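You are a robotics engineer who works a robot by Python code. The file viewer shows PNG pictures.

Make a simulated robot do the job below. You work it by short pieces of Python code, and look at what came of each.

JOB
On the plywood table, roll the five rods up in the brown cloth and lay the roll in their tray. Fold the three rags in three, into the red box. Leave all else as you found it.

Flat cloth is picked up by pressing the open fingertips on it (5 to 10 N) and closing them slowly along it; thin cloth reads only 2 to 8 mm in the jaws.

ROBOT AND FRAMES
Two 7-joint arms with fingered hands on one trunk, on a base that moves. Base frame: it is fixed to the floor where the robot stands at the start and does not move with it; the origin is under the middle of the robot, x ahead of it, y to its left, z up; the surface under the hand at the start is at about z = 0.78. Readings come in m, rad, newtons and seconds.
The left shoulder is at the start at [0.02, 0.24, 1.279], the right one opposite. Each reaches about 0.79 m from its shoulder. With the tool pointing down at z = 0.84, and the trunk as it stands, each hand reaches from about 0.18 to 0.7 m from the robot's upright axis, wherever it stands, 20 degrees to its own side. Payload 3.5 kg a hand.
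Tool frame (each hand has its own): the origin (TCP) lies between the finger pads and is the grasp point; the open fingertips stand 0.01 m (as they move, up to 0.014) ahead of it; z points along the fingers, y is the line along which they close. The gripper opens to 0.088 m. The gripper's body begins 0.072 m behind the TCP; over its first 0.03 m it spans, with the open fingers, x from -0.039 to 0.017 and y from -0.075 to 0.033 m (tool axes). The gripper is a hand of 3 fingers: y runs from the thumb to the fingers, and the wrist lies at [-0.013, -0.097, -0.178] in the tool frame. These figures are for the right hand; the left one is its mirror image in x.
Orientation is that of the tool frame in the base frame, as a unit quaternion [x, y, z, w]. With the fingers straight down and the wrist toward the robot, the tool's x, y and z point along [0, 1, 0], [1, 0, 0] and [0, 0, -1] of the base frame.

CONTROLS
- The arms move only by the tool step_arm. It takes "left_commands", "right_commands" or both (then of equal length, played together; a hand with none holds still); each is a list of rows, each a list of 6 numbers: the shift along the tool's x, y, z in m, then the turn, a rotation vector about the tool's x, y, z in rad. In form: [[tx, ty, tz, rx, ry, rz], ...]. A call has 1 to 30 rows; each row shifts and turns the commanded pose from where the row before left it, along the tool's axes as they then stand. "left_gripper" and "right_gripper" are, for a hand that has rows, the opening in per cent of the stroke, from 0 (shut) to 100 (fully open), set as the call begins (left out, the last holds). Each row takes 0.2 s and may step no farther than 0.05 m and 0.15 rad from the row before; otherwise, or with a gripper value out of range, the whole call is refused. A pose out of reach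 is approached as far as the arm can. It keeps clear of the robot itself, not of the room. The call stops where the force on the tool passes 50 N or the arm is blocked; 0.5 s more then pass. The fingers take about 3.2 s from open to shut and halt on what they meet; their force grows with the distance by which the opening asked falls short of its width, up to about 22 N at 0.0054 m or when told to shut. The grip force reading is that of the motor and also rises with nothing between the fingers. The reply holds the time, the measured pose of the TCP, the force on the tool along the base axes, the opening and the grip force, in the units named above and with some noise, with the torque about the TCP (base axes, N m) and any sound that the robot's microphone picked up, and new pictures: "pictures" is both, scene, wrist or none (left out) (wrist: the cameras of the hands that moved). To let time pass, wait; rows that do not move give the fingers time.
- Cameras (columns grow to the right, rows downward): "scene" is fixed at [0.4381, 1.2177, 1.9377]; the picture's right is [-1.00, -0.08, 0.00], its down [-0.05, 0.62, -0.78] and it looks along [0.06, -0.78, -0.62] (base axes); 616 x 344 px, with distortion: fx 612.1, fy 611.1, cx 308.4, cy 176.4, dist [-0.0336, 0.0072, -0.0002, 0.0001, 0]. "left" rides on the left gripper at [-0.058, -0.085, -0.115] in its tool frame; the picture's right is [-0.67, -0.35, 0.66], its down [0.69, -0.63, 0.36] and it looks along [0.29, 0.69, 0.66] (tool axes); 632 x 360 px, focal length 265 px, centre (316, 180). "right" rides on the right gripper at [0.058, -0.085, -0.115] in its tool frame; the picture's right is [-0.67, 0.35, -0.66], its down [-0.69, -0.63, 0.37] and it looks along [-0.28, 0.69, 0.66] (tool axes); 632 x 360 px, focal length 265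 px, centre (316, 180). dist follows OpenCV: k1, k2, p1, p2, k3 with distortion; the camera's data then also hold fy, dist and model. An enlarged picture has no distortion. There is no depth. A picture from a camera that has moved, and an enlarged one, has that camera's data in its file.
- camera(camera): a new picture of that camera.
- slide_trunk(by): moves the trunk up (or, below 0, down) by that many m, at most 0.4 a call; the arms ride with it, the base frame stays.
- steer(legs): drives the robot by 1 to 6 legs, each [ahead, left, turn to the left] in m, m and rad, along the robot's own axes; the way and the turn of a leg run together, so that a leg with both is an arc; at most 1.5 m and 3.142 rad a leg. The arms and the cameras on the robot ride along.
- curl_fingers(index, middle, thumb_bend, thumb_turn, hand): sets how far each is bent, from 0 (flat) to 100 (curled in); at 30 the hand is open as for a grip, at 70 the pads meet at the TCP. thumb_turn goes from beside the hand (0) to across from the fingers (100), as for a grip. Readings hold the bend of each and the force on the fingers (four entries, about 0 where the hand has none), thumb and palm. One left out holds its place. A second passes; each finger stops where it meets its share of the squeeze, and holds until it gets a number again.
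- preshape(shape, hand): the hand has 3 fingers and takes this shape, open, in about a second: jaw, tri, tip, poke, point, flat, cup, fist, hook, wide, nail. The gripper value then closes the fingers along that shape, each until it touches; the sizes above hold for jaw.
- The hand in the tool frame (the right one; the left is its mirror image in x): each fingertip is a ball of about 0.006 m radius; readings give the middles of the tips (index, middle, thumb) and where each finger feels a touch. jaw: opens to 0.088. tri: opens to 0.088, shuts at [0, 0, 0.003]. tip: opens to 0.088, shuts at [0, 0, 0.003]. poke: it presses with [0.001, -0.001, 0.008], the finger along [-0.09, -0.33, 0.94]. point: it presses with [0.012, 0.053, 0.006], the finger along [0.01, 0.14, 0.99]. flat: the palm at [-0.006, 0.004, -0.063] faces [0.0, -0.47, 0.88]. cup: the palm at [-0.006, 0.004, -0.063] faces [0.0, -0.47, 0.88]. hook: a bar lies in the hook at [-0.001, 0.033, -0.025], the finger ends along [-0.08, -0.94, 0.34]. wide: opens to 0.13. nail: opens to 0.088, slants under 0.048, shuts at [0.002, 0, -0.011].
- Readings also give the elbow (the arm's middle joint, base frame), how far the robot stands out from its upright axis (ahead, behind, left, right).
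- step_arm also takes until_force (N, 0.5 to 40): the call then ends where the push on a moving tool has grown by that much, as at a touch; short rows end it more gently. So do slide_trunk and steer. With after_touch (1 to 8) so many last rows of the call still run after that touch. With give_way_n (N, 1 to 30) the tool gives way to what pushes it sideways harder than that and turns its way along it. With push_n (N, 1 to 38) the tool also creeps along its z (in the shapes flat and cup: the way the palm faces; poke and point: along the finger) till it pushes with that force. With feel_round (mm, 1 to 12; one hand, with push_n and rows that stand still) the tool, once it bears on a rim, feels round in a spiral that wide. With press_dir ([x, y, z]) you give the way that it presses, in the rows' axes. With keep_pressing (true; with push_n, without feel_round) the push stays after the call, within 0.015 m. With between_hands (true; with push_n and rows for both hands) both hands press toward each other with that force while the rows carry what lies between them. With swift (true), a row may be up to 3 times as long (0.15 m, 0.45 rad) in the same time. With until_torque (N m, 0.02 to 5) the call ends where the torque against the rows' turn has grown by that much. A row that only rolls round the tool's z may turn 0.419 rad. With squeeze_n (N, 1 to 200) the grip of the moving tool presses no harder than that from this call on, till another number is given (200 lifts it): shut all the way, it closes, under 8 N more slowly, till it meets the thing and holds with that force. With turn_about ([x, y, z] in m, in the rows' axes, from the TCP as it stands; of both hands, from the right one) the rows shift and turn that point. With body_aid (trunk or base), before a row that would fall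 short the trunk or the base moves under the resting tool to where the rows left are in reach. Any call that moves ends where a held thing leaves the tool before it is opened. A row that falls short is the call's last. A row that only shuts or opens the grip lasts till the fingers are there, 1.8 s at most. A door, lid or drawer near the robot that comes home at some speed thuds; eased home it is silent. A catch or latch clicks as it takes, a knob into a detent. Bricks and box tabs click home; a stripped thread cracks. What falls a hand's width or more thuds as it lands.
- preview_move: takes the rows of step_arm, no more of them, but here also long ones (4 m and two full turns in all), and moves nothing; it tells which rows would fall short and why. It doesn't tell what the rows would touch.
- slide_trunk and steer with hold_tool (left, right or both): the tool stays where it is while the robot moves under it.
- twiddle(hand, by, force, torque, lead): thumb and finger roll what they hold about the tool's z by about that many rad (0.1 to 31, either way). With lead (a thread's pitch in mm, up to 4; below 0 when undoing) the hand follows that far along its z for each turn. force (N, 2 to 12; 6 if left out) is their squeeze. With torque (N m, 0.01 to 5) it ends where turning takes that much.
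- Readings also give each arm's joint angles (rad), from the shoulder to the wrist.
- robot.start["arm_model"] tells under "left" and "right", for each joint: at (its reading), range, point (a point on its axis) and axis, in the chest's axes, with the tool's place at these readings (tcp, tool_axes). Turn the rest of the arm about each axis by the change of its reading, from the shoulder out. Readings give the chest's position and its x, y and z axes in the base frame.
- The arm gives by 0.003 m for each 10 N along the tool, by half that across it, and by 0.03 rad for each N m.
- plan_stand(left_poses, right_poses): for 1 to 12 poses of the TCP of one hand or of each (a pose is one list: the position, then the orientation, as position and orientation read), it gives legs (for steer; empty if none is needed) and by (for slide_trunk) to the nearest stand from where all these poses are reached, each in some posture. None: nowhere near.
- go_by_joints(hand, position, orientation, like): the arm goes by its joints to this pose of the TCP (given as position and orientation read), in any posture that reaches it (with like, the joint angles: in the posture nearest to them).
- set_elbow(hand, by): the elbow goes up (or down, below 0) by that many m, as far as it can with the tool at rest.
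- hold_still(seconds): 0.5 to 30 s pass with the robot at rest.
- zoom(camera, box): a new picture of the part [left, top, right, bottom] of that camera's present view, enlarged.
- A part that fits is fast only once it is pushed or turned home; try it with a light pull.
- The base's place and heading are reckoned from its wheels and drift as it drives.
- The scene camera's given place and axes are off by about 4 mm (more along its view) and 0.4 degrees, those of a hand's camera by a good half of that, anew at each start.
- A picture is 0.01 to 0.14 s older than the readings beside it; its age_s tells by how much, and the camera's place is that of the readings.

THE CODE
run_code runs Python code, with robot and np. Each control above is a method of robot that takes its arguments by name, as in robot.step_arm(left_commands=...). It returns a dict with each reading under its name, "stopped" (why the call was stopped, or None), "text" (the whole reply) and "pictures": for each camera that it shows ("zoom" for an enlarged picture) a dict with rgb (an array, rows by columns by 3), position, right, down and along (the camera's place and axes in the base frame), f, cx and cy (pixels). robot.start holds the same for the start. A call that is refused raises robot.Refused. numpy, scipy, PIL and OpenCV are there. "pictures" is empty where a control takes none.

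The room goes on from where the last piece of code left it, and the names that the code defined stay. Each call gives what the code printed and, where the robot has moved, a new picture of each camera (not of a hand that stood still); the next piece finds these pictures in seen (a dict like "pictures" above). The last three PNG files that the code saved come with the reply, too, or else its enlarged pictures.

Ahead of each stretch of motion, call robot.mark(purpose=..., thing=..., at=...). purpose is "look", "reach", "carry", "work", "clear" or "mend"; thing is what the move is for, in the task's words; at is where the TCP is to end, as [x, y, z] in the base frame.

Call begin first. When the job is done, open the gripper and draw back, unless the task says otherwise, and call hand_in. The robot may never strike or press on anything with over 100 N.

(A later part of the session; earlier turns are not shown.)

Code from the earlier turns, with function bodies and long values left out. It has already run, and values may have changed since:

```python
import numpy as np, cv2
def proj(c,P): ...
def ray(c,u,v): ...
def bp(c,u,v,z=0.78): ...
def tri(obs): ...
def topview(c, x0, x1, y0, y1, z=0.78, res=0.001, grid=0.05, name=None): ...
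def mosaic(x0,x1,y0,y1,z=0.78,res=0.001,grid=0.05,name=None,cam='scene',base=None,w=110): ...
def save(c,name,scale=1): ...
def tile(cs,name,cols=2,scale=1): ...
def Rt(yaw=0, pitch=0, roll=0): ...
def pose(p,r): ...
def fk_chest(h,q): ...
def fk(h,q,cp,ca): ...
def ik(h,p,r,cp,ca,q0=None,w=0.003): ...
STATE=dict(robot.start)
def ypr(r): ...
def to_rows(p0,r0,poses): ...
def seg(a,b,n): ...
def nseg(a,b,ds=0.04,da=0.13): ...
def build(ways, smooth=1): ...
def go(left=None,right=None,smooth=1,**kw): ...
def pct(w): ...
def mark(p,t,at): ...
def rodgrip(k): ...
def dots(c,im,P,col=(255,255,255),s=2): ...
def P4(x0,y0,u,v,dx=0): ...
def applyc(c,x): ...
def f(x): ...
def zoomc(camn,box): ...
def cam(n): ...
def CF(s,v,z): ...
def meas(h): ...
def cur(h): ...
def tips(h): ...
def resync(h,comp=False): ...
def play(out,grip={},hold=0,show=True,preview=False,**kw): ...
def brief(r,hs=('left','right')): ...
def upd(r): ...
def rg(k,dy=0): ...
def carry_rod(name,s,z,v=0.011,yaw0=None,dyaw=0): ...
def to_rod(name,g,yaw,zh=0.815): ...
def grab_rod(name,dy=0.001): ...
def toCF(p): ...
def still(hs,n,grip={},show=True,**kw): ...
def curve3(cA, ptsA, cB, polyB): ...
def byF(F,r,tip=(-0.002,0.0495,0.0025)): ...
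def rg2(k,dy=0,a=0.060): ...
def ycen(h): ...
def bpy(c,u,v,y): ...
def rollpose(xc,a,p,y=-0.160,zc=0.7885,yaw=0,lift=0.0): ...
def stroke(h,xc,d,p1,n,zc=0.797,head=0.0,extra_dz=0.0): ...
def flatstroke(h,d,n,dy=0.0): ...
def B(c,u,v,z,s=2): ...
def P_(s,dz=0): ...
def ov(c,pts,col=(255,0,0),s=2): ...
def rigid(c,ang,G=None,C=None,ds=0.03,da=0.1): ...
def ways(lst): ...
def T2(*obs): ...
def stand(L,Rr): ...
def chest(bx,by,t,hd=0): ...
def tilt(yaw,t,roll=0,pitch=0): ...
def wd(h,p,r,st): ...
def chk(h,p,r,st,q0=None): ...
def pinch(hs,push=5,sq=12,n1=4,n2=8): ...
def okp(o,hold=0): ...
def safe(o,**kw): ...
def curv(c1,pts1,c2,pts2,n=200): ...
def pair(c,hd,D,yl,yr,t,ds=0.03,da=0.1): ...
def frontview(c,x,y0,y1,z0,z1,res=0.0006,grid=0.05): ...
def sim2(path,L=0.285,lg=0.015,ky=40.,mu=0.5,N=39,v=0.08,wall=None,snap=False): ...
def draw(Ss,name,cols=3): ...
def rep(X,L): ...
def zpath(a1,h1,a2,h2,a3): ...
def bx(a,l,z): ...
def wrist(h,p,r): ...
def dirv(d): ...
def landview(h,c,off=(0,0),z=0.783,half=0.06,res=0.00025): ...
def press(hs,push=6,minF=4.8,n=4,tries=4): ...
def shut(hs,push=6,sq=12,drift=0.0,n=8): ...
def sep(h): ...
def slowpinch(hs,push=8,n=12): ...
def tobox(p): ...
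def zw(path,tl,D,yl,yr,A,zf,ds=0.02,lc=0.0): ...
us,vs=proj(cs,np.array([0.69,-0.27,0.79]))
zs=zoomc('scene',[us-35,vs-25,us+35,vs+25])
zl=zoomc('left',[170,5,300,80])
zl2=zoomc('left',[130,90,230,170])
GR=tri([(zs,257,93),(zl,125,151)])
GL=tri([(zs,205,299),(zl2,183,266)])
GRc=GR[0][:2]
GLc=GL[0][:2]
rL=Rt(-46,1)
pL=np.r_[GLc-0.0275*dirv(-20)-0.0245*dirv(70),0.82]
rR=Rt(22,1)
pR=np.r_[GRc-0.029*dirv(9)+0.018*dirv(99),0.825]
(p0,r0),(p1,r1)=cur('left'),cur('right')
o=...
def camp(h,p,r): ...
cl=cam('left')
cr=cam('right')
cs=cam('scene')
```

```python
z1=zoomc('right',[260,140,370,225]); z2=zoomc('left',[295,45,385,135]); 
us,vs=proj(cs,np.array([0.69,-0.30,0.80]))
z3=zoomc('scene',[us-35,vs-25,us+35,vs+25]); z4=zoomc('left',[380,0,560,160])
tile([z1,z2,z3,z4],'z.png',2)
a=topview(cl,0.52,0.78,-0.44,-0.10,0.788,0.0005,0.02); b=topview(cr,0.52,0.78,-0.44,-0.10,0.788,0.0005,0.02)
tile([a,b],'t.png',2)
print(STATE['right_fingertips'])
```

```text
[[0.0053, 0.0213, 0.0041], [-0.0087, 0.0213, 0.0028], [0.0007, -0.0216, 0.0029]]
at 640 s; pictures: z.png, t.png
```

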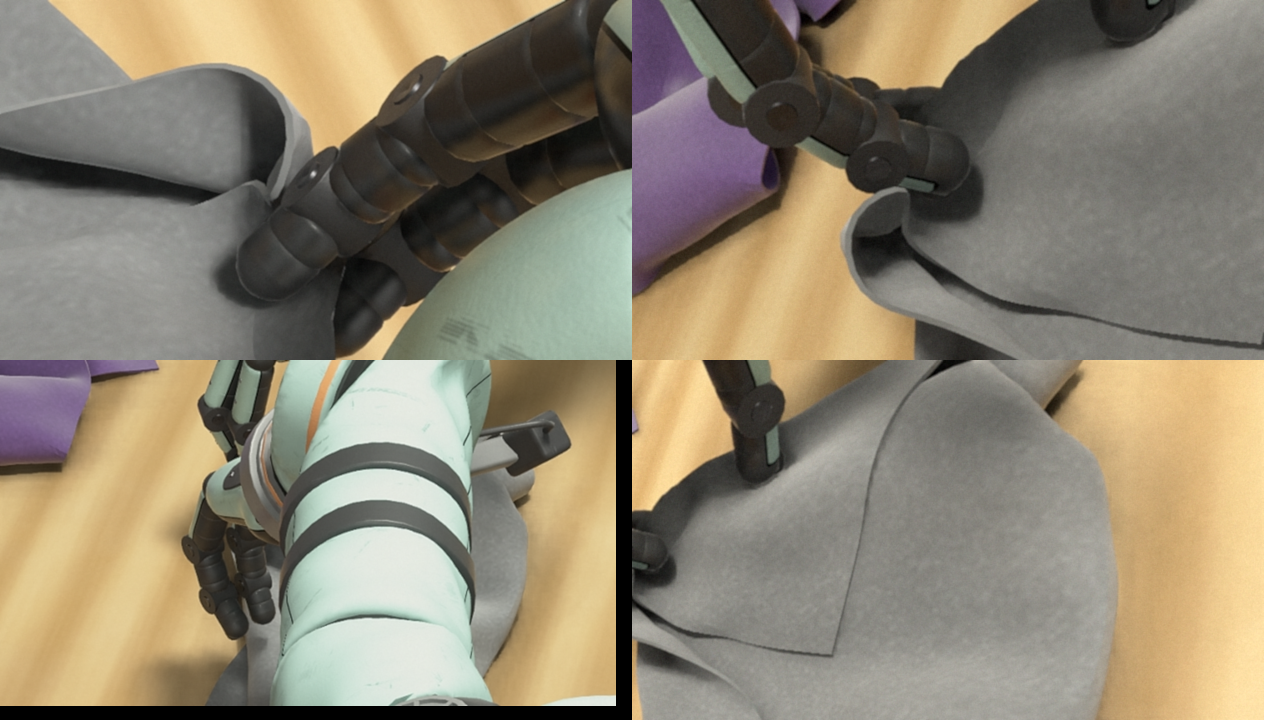

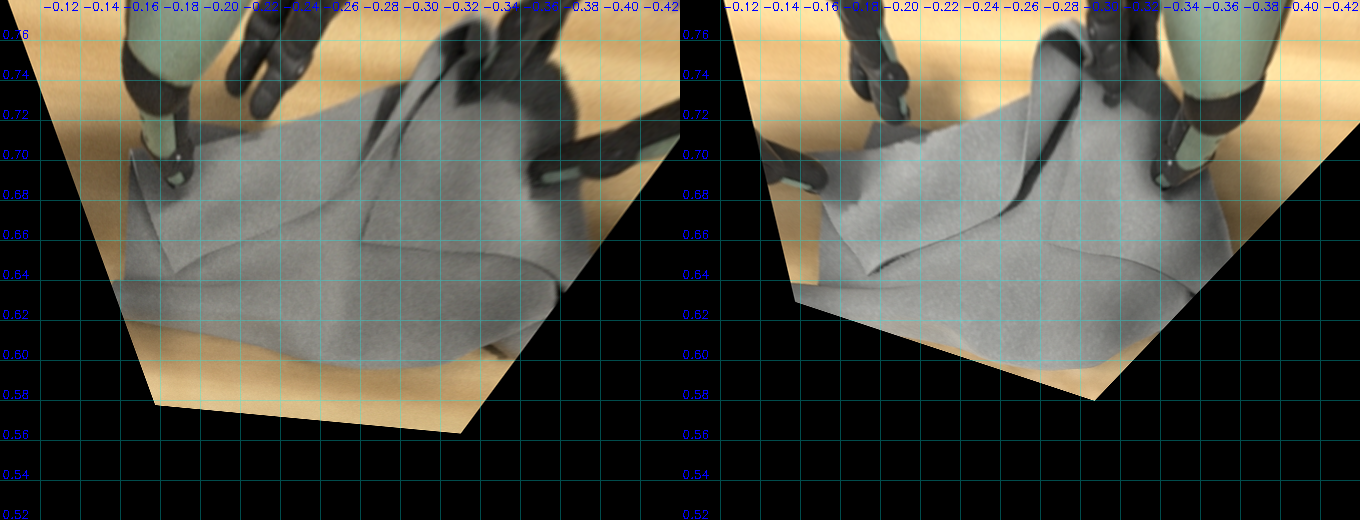

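```python
mark('mend','grey rag',meas('right')[0])
r=upd(robot.curl_fingers(middle=36,hand='right')); brief(r,['right']); print(STATE['right_fingertips'])
z1=zoomc('right',[240,130,390,235]); z2=zoomc('left',[275,35,395,135]); tile([z1,z2],'z.png',2)
```

```text
t 640.8 stopped None
  right [ 0.6928 -0.3269  0.8244] ypr [22.2  1.2 -0.2] F [0.18, -0.88, -0.83] gap 0.0278 gf 0.1 ff [0.0, 0.0, 0.1, 0.0, 0.1, 0.0] elb [0.388, -0.567, 1.022]
[[0.0053, 0.0213, 0.0041], [-0.0105, 0.0353, 0.0054], [0.0007, -0.0216, 0.0029]]
at 641 s; pictures: scene, z.png
```

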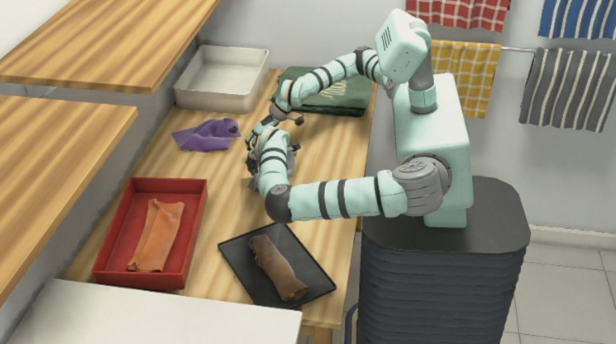

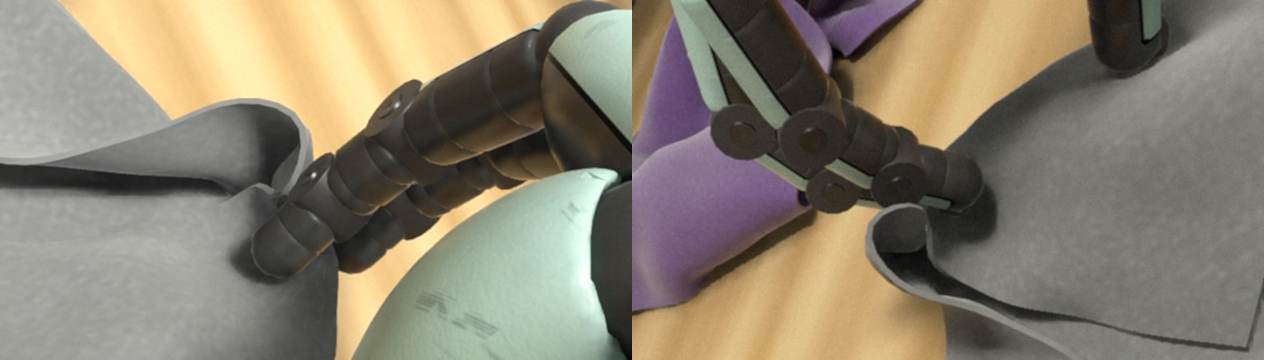

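```python
z1=zoomc('right',[280,165,335,215]); z2=zoomc('left',[308,75,362,125]); tile([z1,z2],'z.png',2)
```

```text
at 641 s; pictures: z.png
```

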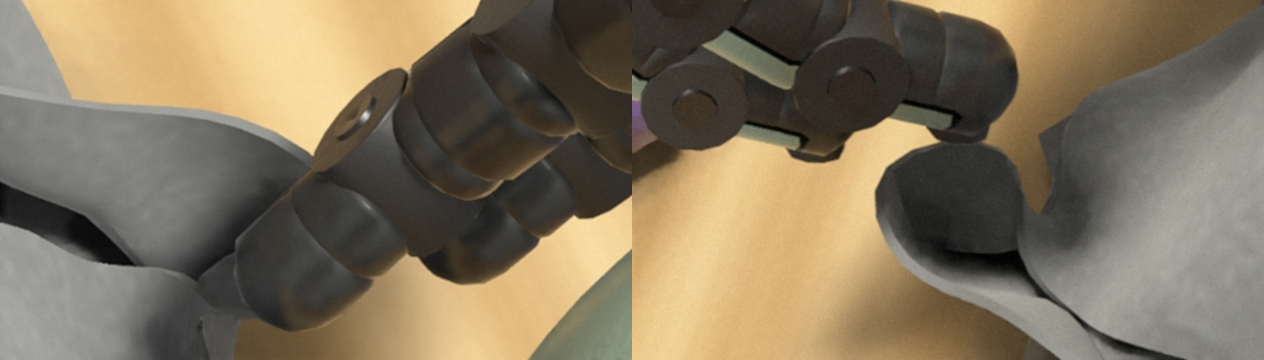

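```python
cl=cam('left');cr=cam('right')
a=topview(cl,0.56,0.78,-0.40,-0.12,0.788,0.0004,0.02); b=topview(cr,0.56,0.78,-0.40,-0.12,0.788,0.0004,0.02)
tile([a,b],'t.png',2)
tile([cl,cr],'lr.png',1,2)
```

```text
at 641 s; pictures: t.png, lr.png
```

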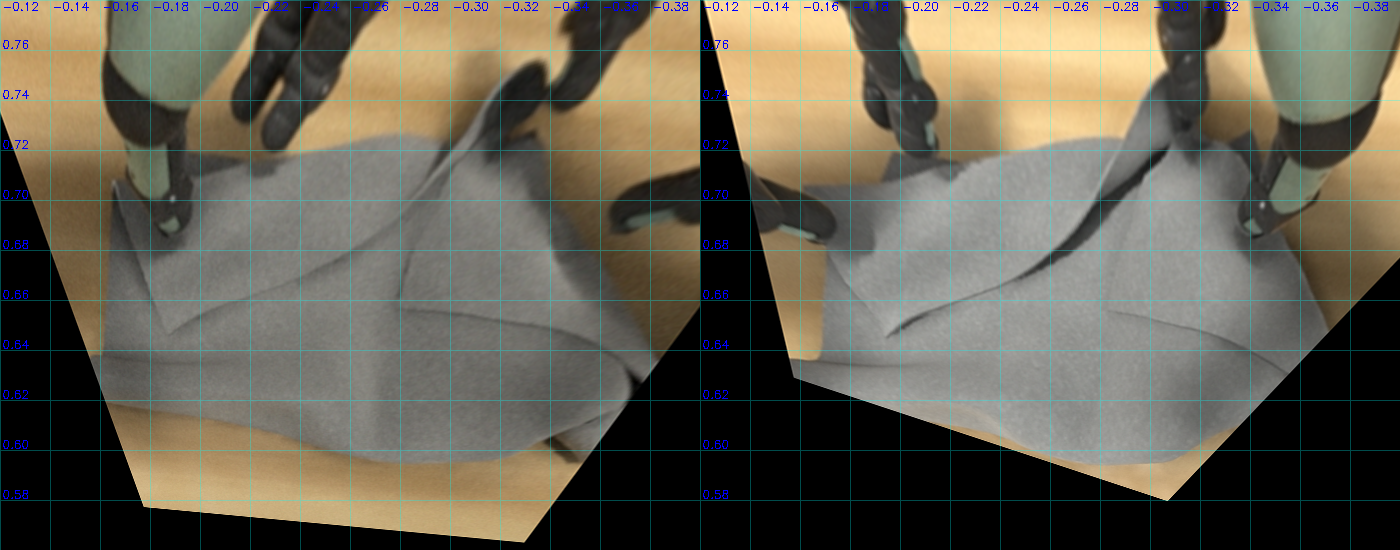

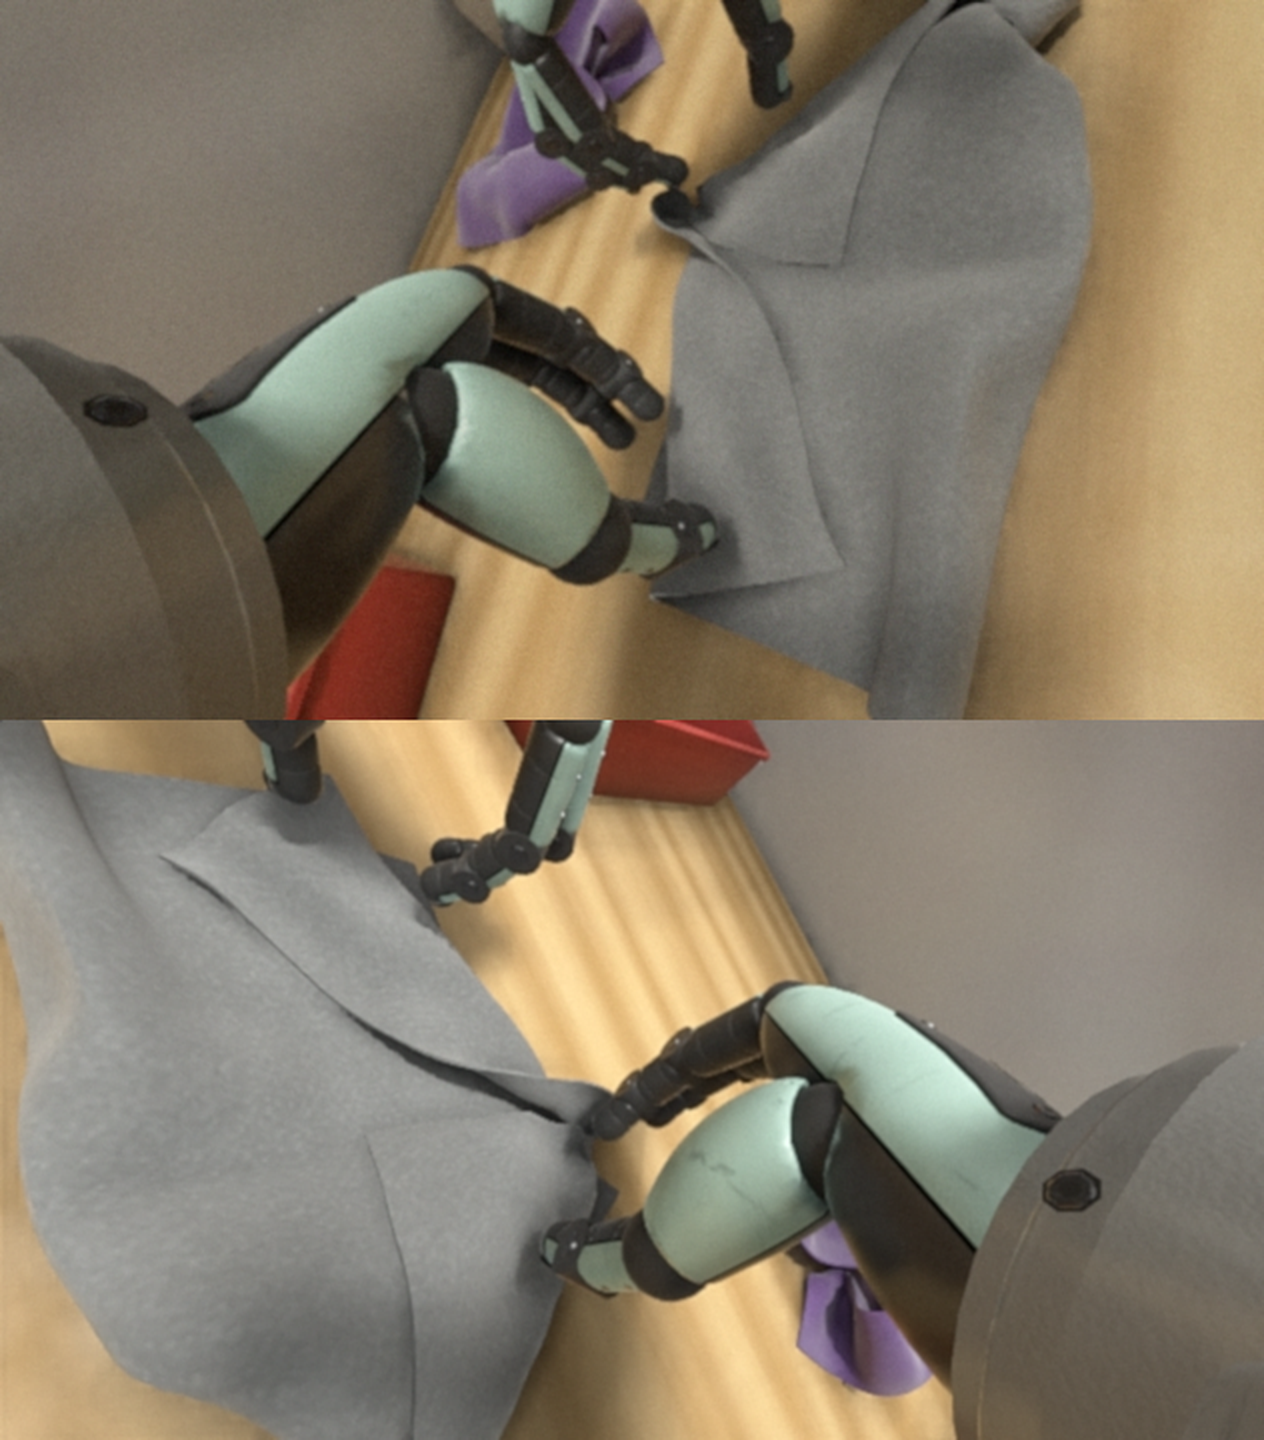

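```python
G2=T2((cl,843,568),(cr,161,135)); G1=T2((cl,843,263),(cr,367,416)); print(G2,G1)
rL=Rt(-62,1); pL=np.r_[G2[0][:2]+0.030*dirv(-70)+0.015*dirv(20),0.796]
mark('reach','grey rag',pL)
r=safe(build({'left':[(pL+[0,0,0.018],rL,0.012,0.1),(pL,rL,0.008)]}))
r=slowpinch('left')
tile([zoomc('left',[240,160,420,310]),zoomc('right',[40,20,260,170])],'z.png',2)
```

```text
(array([ 0.6499, -0.1868,  0.7781]), array([0.0006, 0.0006])) (array([ 0.6588, -0.2829,  0.782 ]), array([0.0002, 0.0002]))
6 rows; every row is in reach
  err left [-0.7 -0.6 -0.7]
t 642.8 stopped None
  left [ 0.6736 -0.2105  0.7953] ypr [-62.1   1.1  -0.2] F [0.8, -1.5, 1.3] gap 0.0288 gf 0.1 ff [0.1, 0.0, 0.0, 0.1, 0.0, 0.0] elb [0.564, 0.162, 1.008]
  press 0 [0.7922] [2.73] [[0.0, 0.0, 0.1, 0.0, 0.0, 0.1]]
  press 1 [0.7916] [7.0] [[0.1, 0.0, 0.0, 0.1, 0.0, 0.0]]
t 647.4 stopped None
  left [ 0.6735 -0.2114  0.7912] ypr [-62.1   1.2  -0.1] F [-0.44, -1.03, 7.86] gap 0.0141 gf 7.6 ff [0.1, 0.0, 0.1, 0.0, 0.1, 0.0] elb [0.563, 0.1601, 1.005]
  sep [0.0217]
at 648 s; pictures: scene, left, z.png
```

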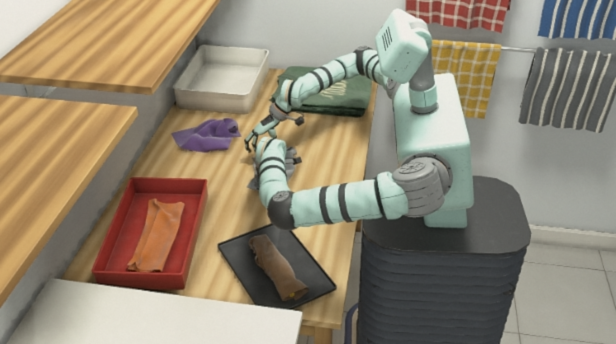

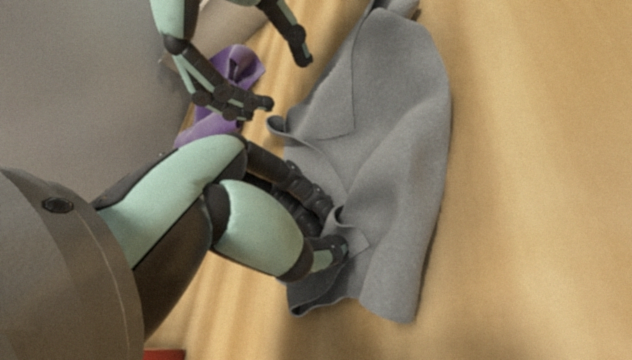

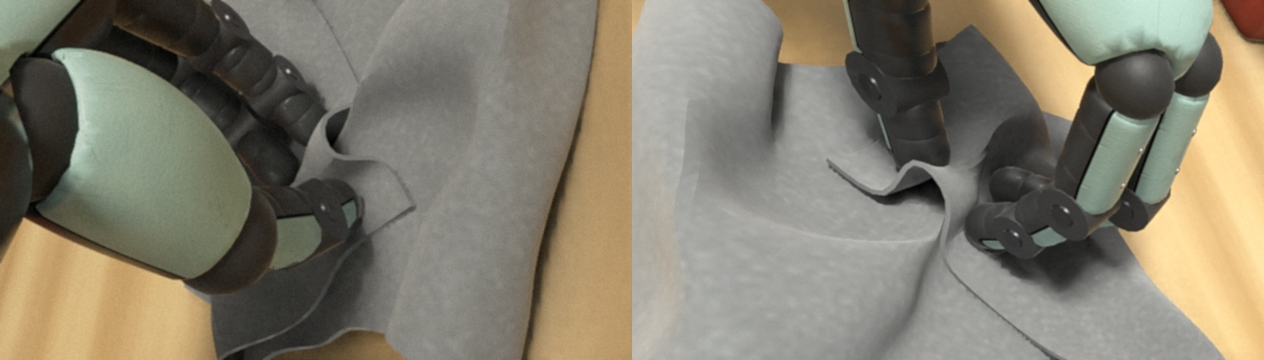

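```python
p=meas('left')[0]
mark('mend','grey rag',p+[0.01,0.06,0.08])
still('left',1,grip={'left':pct(0.03)})
r=safe(build({'left':[(p+[0,0.0,0.025],rL,0.012),(p+[0.02,0.06,0.085],Rt(-50,1),0.025)]}))
cl=cam('left');cr=cam('right');cs=cam('scene')
tile([cl,cr],'lr.png',1,2)
lp=np.array([0.735,-0.305,0.8]); u1,v1=proj(cl,lp); u2,v2=proj(cr,lp); u3,v3=proj(cs,lp)
z1=zoomc('left',[u1-50,max(0,v1-30),u1+50,max(0,v1-30)+60]); z2=zoomc('right',[u2-60,v2-40,u2+60,v2+40]); z3=zoomc('scene',[u3-35,v3-22,u3+35,v3+22]); tile([z1,z2,z3],'z.png',2)
```

```text
t 649.9 stopped None
  left [ 0.6736 -0.212   0.7925] ypr [-62.2   0.9   0. ] F [-0.52, -2.41, 2.71] gap 0.0297 gf 5.3 ff [0.1, 0.0, 0.0, 0.0, 0.0, 0.0] elb [0.563, 0.16, 1.006]
7 rows; every row is in reach
  err left [-18.9 -57.4 -62.1]
t 651.1 stopped stopped in row 3 (left hand): the held thing left the tool; the commanded pose is now the measured one
  left [ 0.6746 -0.2088  0.8141] ypr [-62.1   1.1  -0.2] F [-0.8, -0.3, -1.0] gap 0.0304 gf 0.1 ff [0.1, 0.1, 0.0, 0.1, 0.0, 0.0] elb [0.567, 0.165, 1.019]
  >> stopped in row 3 (left hand): the held thing left the tool; the commanded pose is now the measured one
at 651 s; pictures: scene, left, lr.png, z.png
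```

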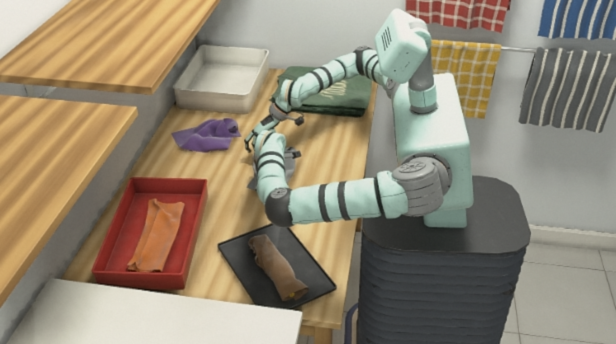

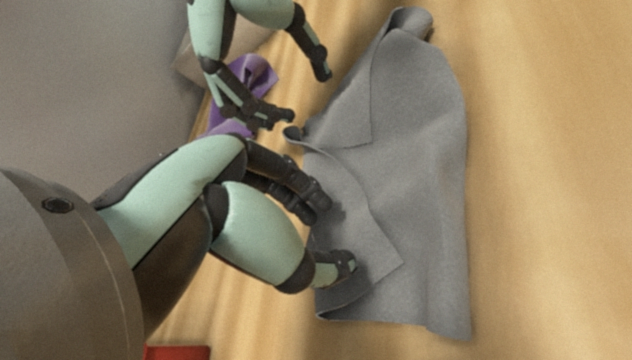

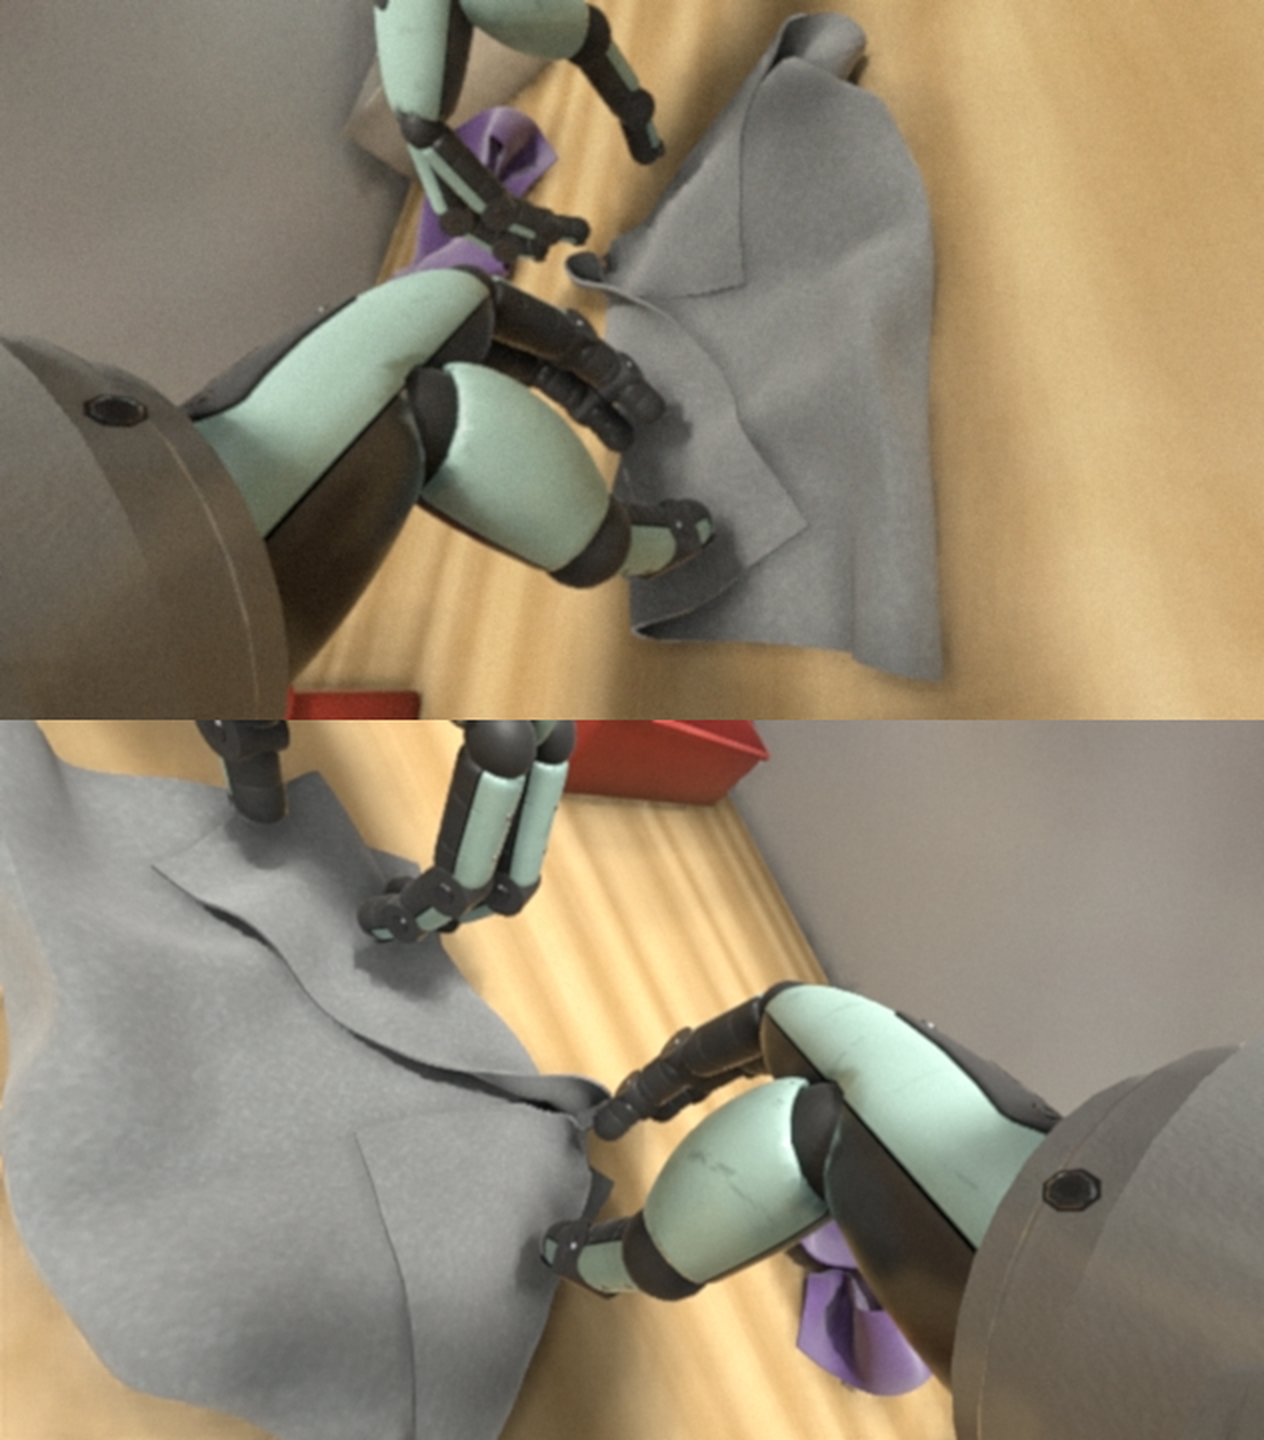

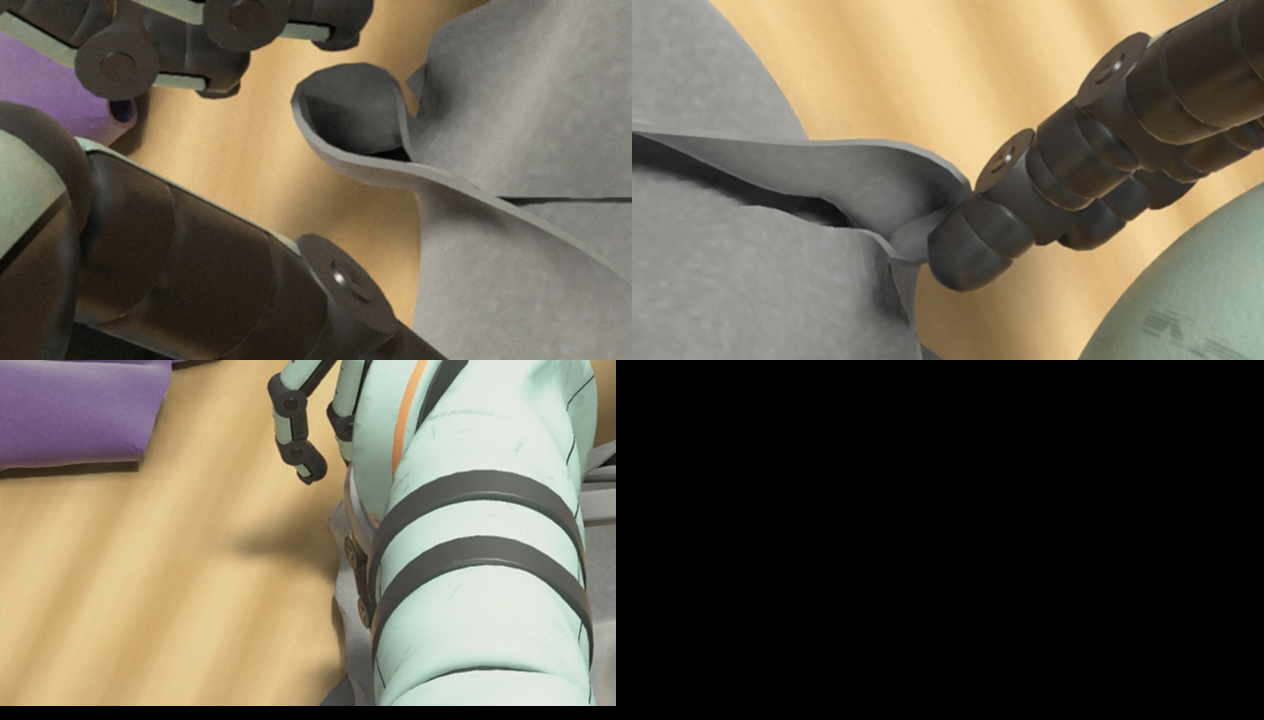

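```python
print(tri([(z1,293,100),(z2,336,190)]),tri([(z1,404,150),(z2,258,260)]),tri([(z1,400,80),(z2,290,262)]),tri([(z1,350,160),(z2,260,140)]),tri([(z1,440,180),(z2,170,142)]))
print(tips('right'))
```

```text
(array([ 0.7249, -0.3075,  0.813 ]), [np.float64(0.0009), np.float64(0.0009)]) (array([ 0.7241, -0.3113,  0.7909]), [np.float64(0.0011), np.float64(0.0011)]) (array([ 0.7169, -0.3139,  0.8021]), [np.float64(0.0009), np.float64(0.0009)]) (array([ 0.7179, -0.2954,  0.8092]), [np.float64(0.0004), np.float64(0.0004)]) (array([ 0.7063, -0.2895,  0.8035]), [np.float64(0.0009), np.float64(0.0009)])
[[ 0.7105 -0.3138  0.8208]
 [ 0.7359 -0.3199  0.822 ]
 [ 0.6725 -0.3343  0.8211]]
at 651 s; pictures: none, as the robot has not moved
```

```python
rR=Rt(60,1); pR=np.array([0.719,-0.303,0.800])
p=meas('left')[0]; p1=meas('right')[0]
mark('mend','grey rag',pR)
r=safe(build({'left':[(p+[0.005,0.02,0.025],Rt(-58,1),0.02),(np.array([0.71,-0.14,0.865]),Rt(-48,1),0.02),(np.array([0.715,-0.13,0.87]),Rt(-46,1),0.02)],
  'right':[(p1+[0.006,0.005,0.012],Rt(32,1),0.02),(pR+[0,0,0.034],rR,0.02),(pR,rR,0.01)]}),grip={'right':pct(0.032)})
z0=zoomc('right',[212,160,392,310])
r=still('right',11,grip={'right':0},squeeze_n=7); print(sep('right'))
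tile([z0,zoomc('right',[212,160,392,310])],'z.png',2)
```

```text
10 rows; every row is in reach
  err left [-0.1  0.1  0.6]
  err right [ 0.   0.4 -0.9]
t 653.5 stopped None
  left [ 0.7149 -0.1299  0.8706] ypr [-46.    1.2   0.3] F [0.4, -1.1, -0.5] gap 0.0312 gf 0.1 ff [0.1, 0.0, 0.0, 0.1, 0.0, 0.0] elb [0.571, 0.228, 1.056]
  right [ 0.719  -0.3026  0.7991] ypr [60.2  1.  -0.2] F [0.8, -0.8, 1.6] gap 0.0321 gf 0.1 ff [0.1, 0.0, 0.0, 0.0, 0.1, 0.0] elb [0.427, -0.537, 0.994]
t 657.4 stopped None
  right [ 0.719  -0.3027  0.7993] ypr [60.2  0.9 -0.2] F [0.88, -0.68, 1.68] gap 0.0 gf 6.9 ff [0.0, 0.1, 0.1, 0.0, 0.0, 0.1] elb [0.427, -0.538, 0.994]
0.0093
at 657 s; pictures: scene, right, left, z.png
```

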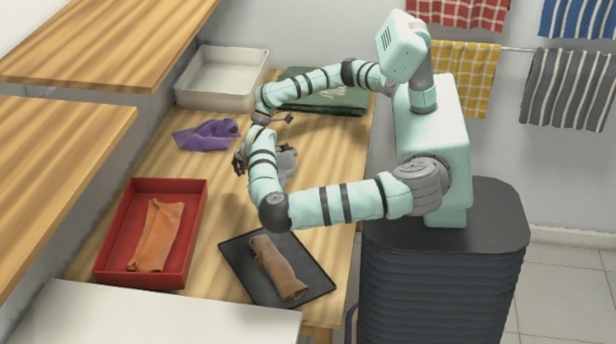

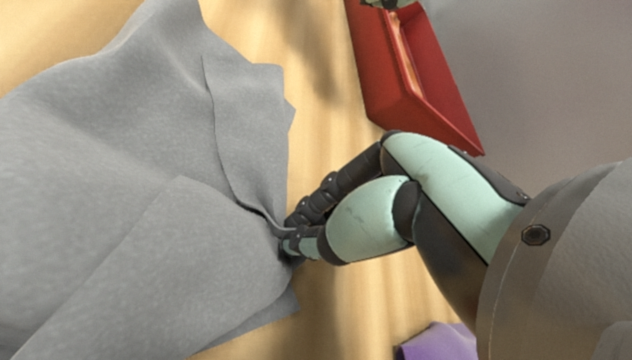

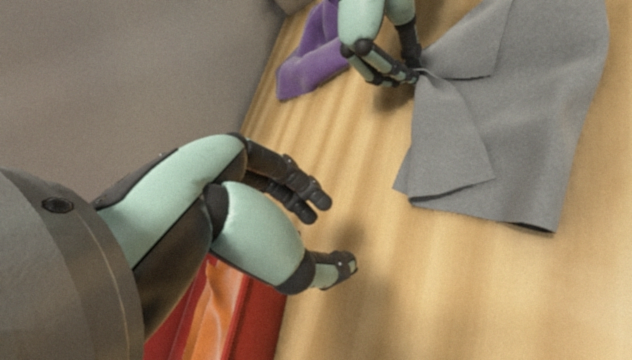

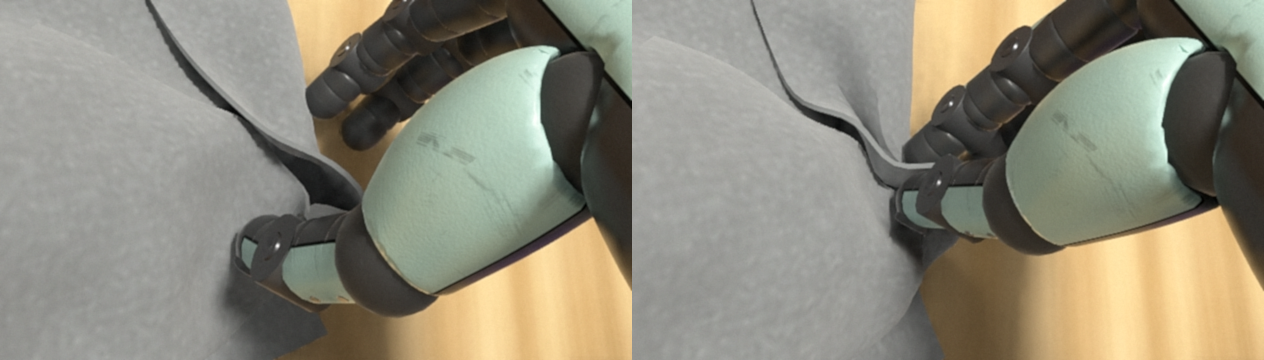

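```python
p=meas('right')[0]
mark('mend','grey rag',[0.49,-0.285,0.82])
r=safe(build({'right':[(p+[-0.006,0,0.02],rR,0.01),(np.array([0.67,-0.30,0.86]),tilt(62,-2),0.025),(np.array([0.59,-0.293,0.868]),tilt(64,-12),0.025),(np.array([0.485,-0.283,0.82]),tilt(66,-24),0.025)]})); print(sep('right'))
cl=cam('left');cr=cam('right');cs=cam('scene')
tile([cl,cr],'lr.png',1,2)
a=topview(cl,0.46,0.78,-0.44,-0.10,0.784,0.0005,0.02,'t.png')
```

```text
15 rows; every row is in reach
  err right [-0.1 -0.3 -1.2]
t 660.9 stopped None
  right [ 0.4849 -0.2833  0.8188] ypr [68.  -9.6 22. ] F [1.3, -1.0, 0.4] gap 0.0 gf 6.8 ff [0.0, 0.0, 0.0, 0.0, 0.1, 0.1] elb [0.349, -0.588, 1.068]
0.0103
at 661 s; pictures: scene, right, lr.png, t.png
```

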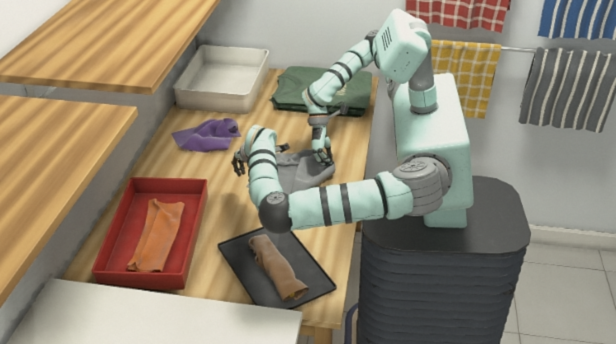

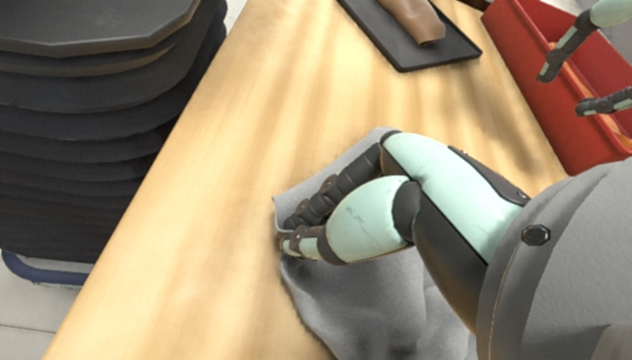

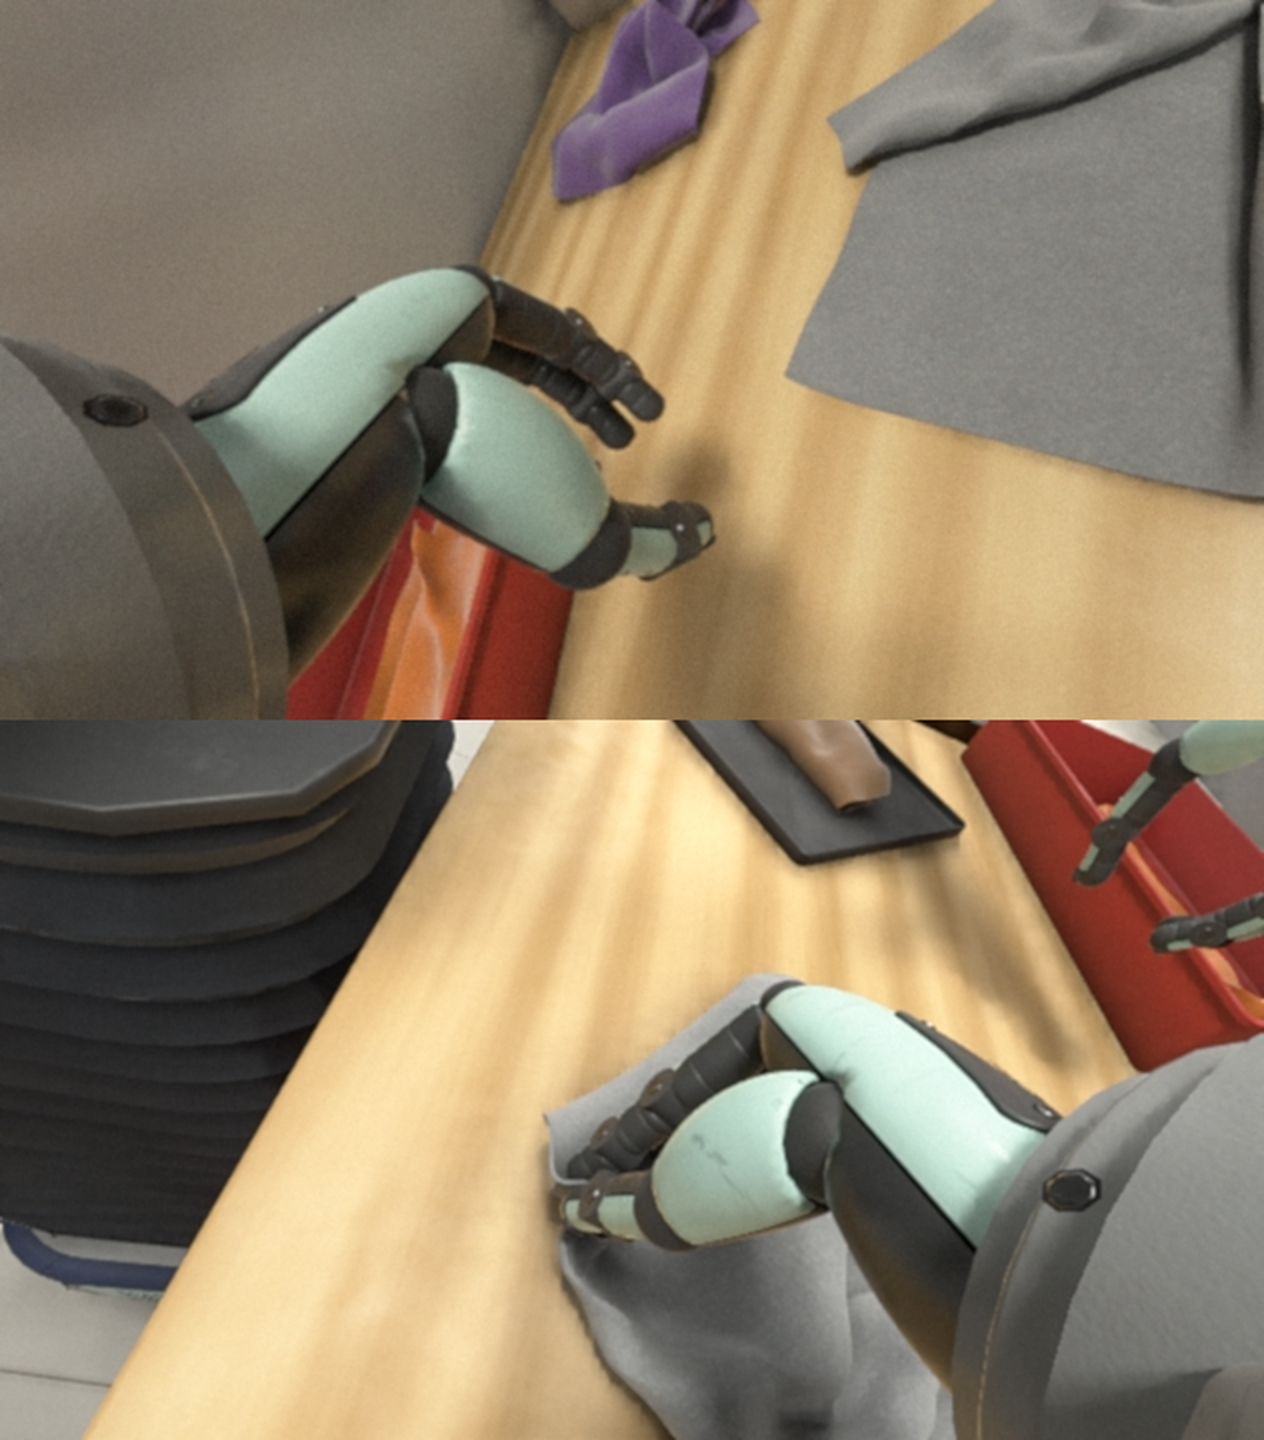

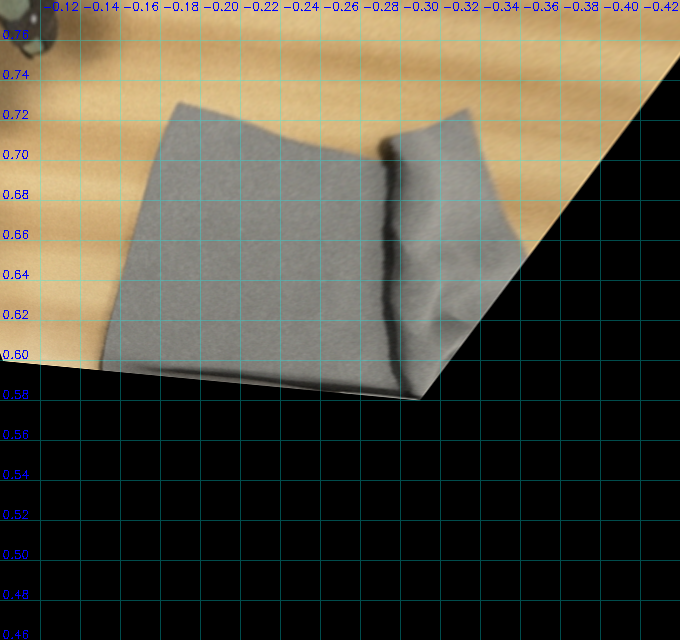

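```python
GLc=np.array([0.729,-0.189])
rL=Rt(-43,1); pL=np.r_[GLc-0.0275*dirv(-17)-0.0235*dirv(73),0.7912]
mark('clear','grey rag',meas('right')[0]+[0.02,0,0.07])
still('right',1,grip={'right':pct(0.03)})
p1,r1=cur('right')
mark('reach','grey rag',pL)
r=safe(build({'left':[(pL+[0,0.005,0.035],rL,0.025),(pL,rL,0.012)],'right':[(p1+[0.012,0,0.04],r1,0.02),(p1+[0.04,-0.01,0.075],tilt(58,-14),0.02)]}),grip={'left':pct(0.03)})
cl=cam('left');cr=cam('right');cs=cam('scene')
tile([cl,cr],'lr.png',1,2)
```

```text
t 662.6 stopped None
  right [ 0.4849 -0.2835  0.8185] ypr [68.  -9.6 22. ] F [-0.12, -0.78, -0.14] gap 0.0286 gf 0.0 ff [0.0, 0.0, 0.1, 0.1, 0.0, 0.1] elb [0.349, -0.588, 1.068]
7 rows; every row is in reach
  err left [-0.2  0.2 -0.4]
  err right [-0.8 -0.4 -1.4]
t 664.5 stopped None
  left [ 0.6956 -0.2032  0.7908] ypr [-43.    0.9  -0.2] F [-0.8, -0.2, 1.4] gap 0.0313 gf 0.1 ff [0.0, 0.0, 0.1, 0.0, 0.0, 0.0] elb [0.563, 0.153, 1.006]
  right [ 0.5242 -0.2934  0.8936] ypr [58.9 -7.3 12. ] F [-0.5, -1.4, 0.8] gap 0.0288 gf 0.0 ff [0.0, 0.0, 0.0, 0.0, 0.1, 0.0] elb [0.335, -0.589, 1.135]
at 664 s; pictures: scene, right, left, lr.png
```

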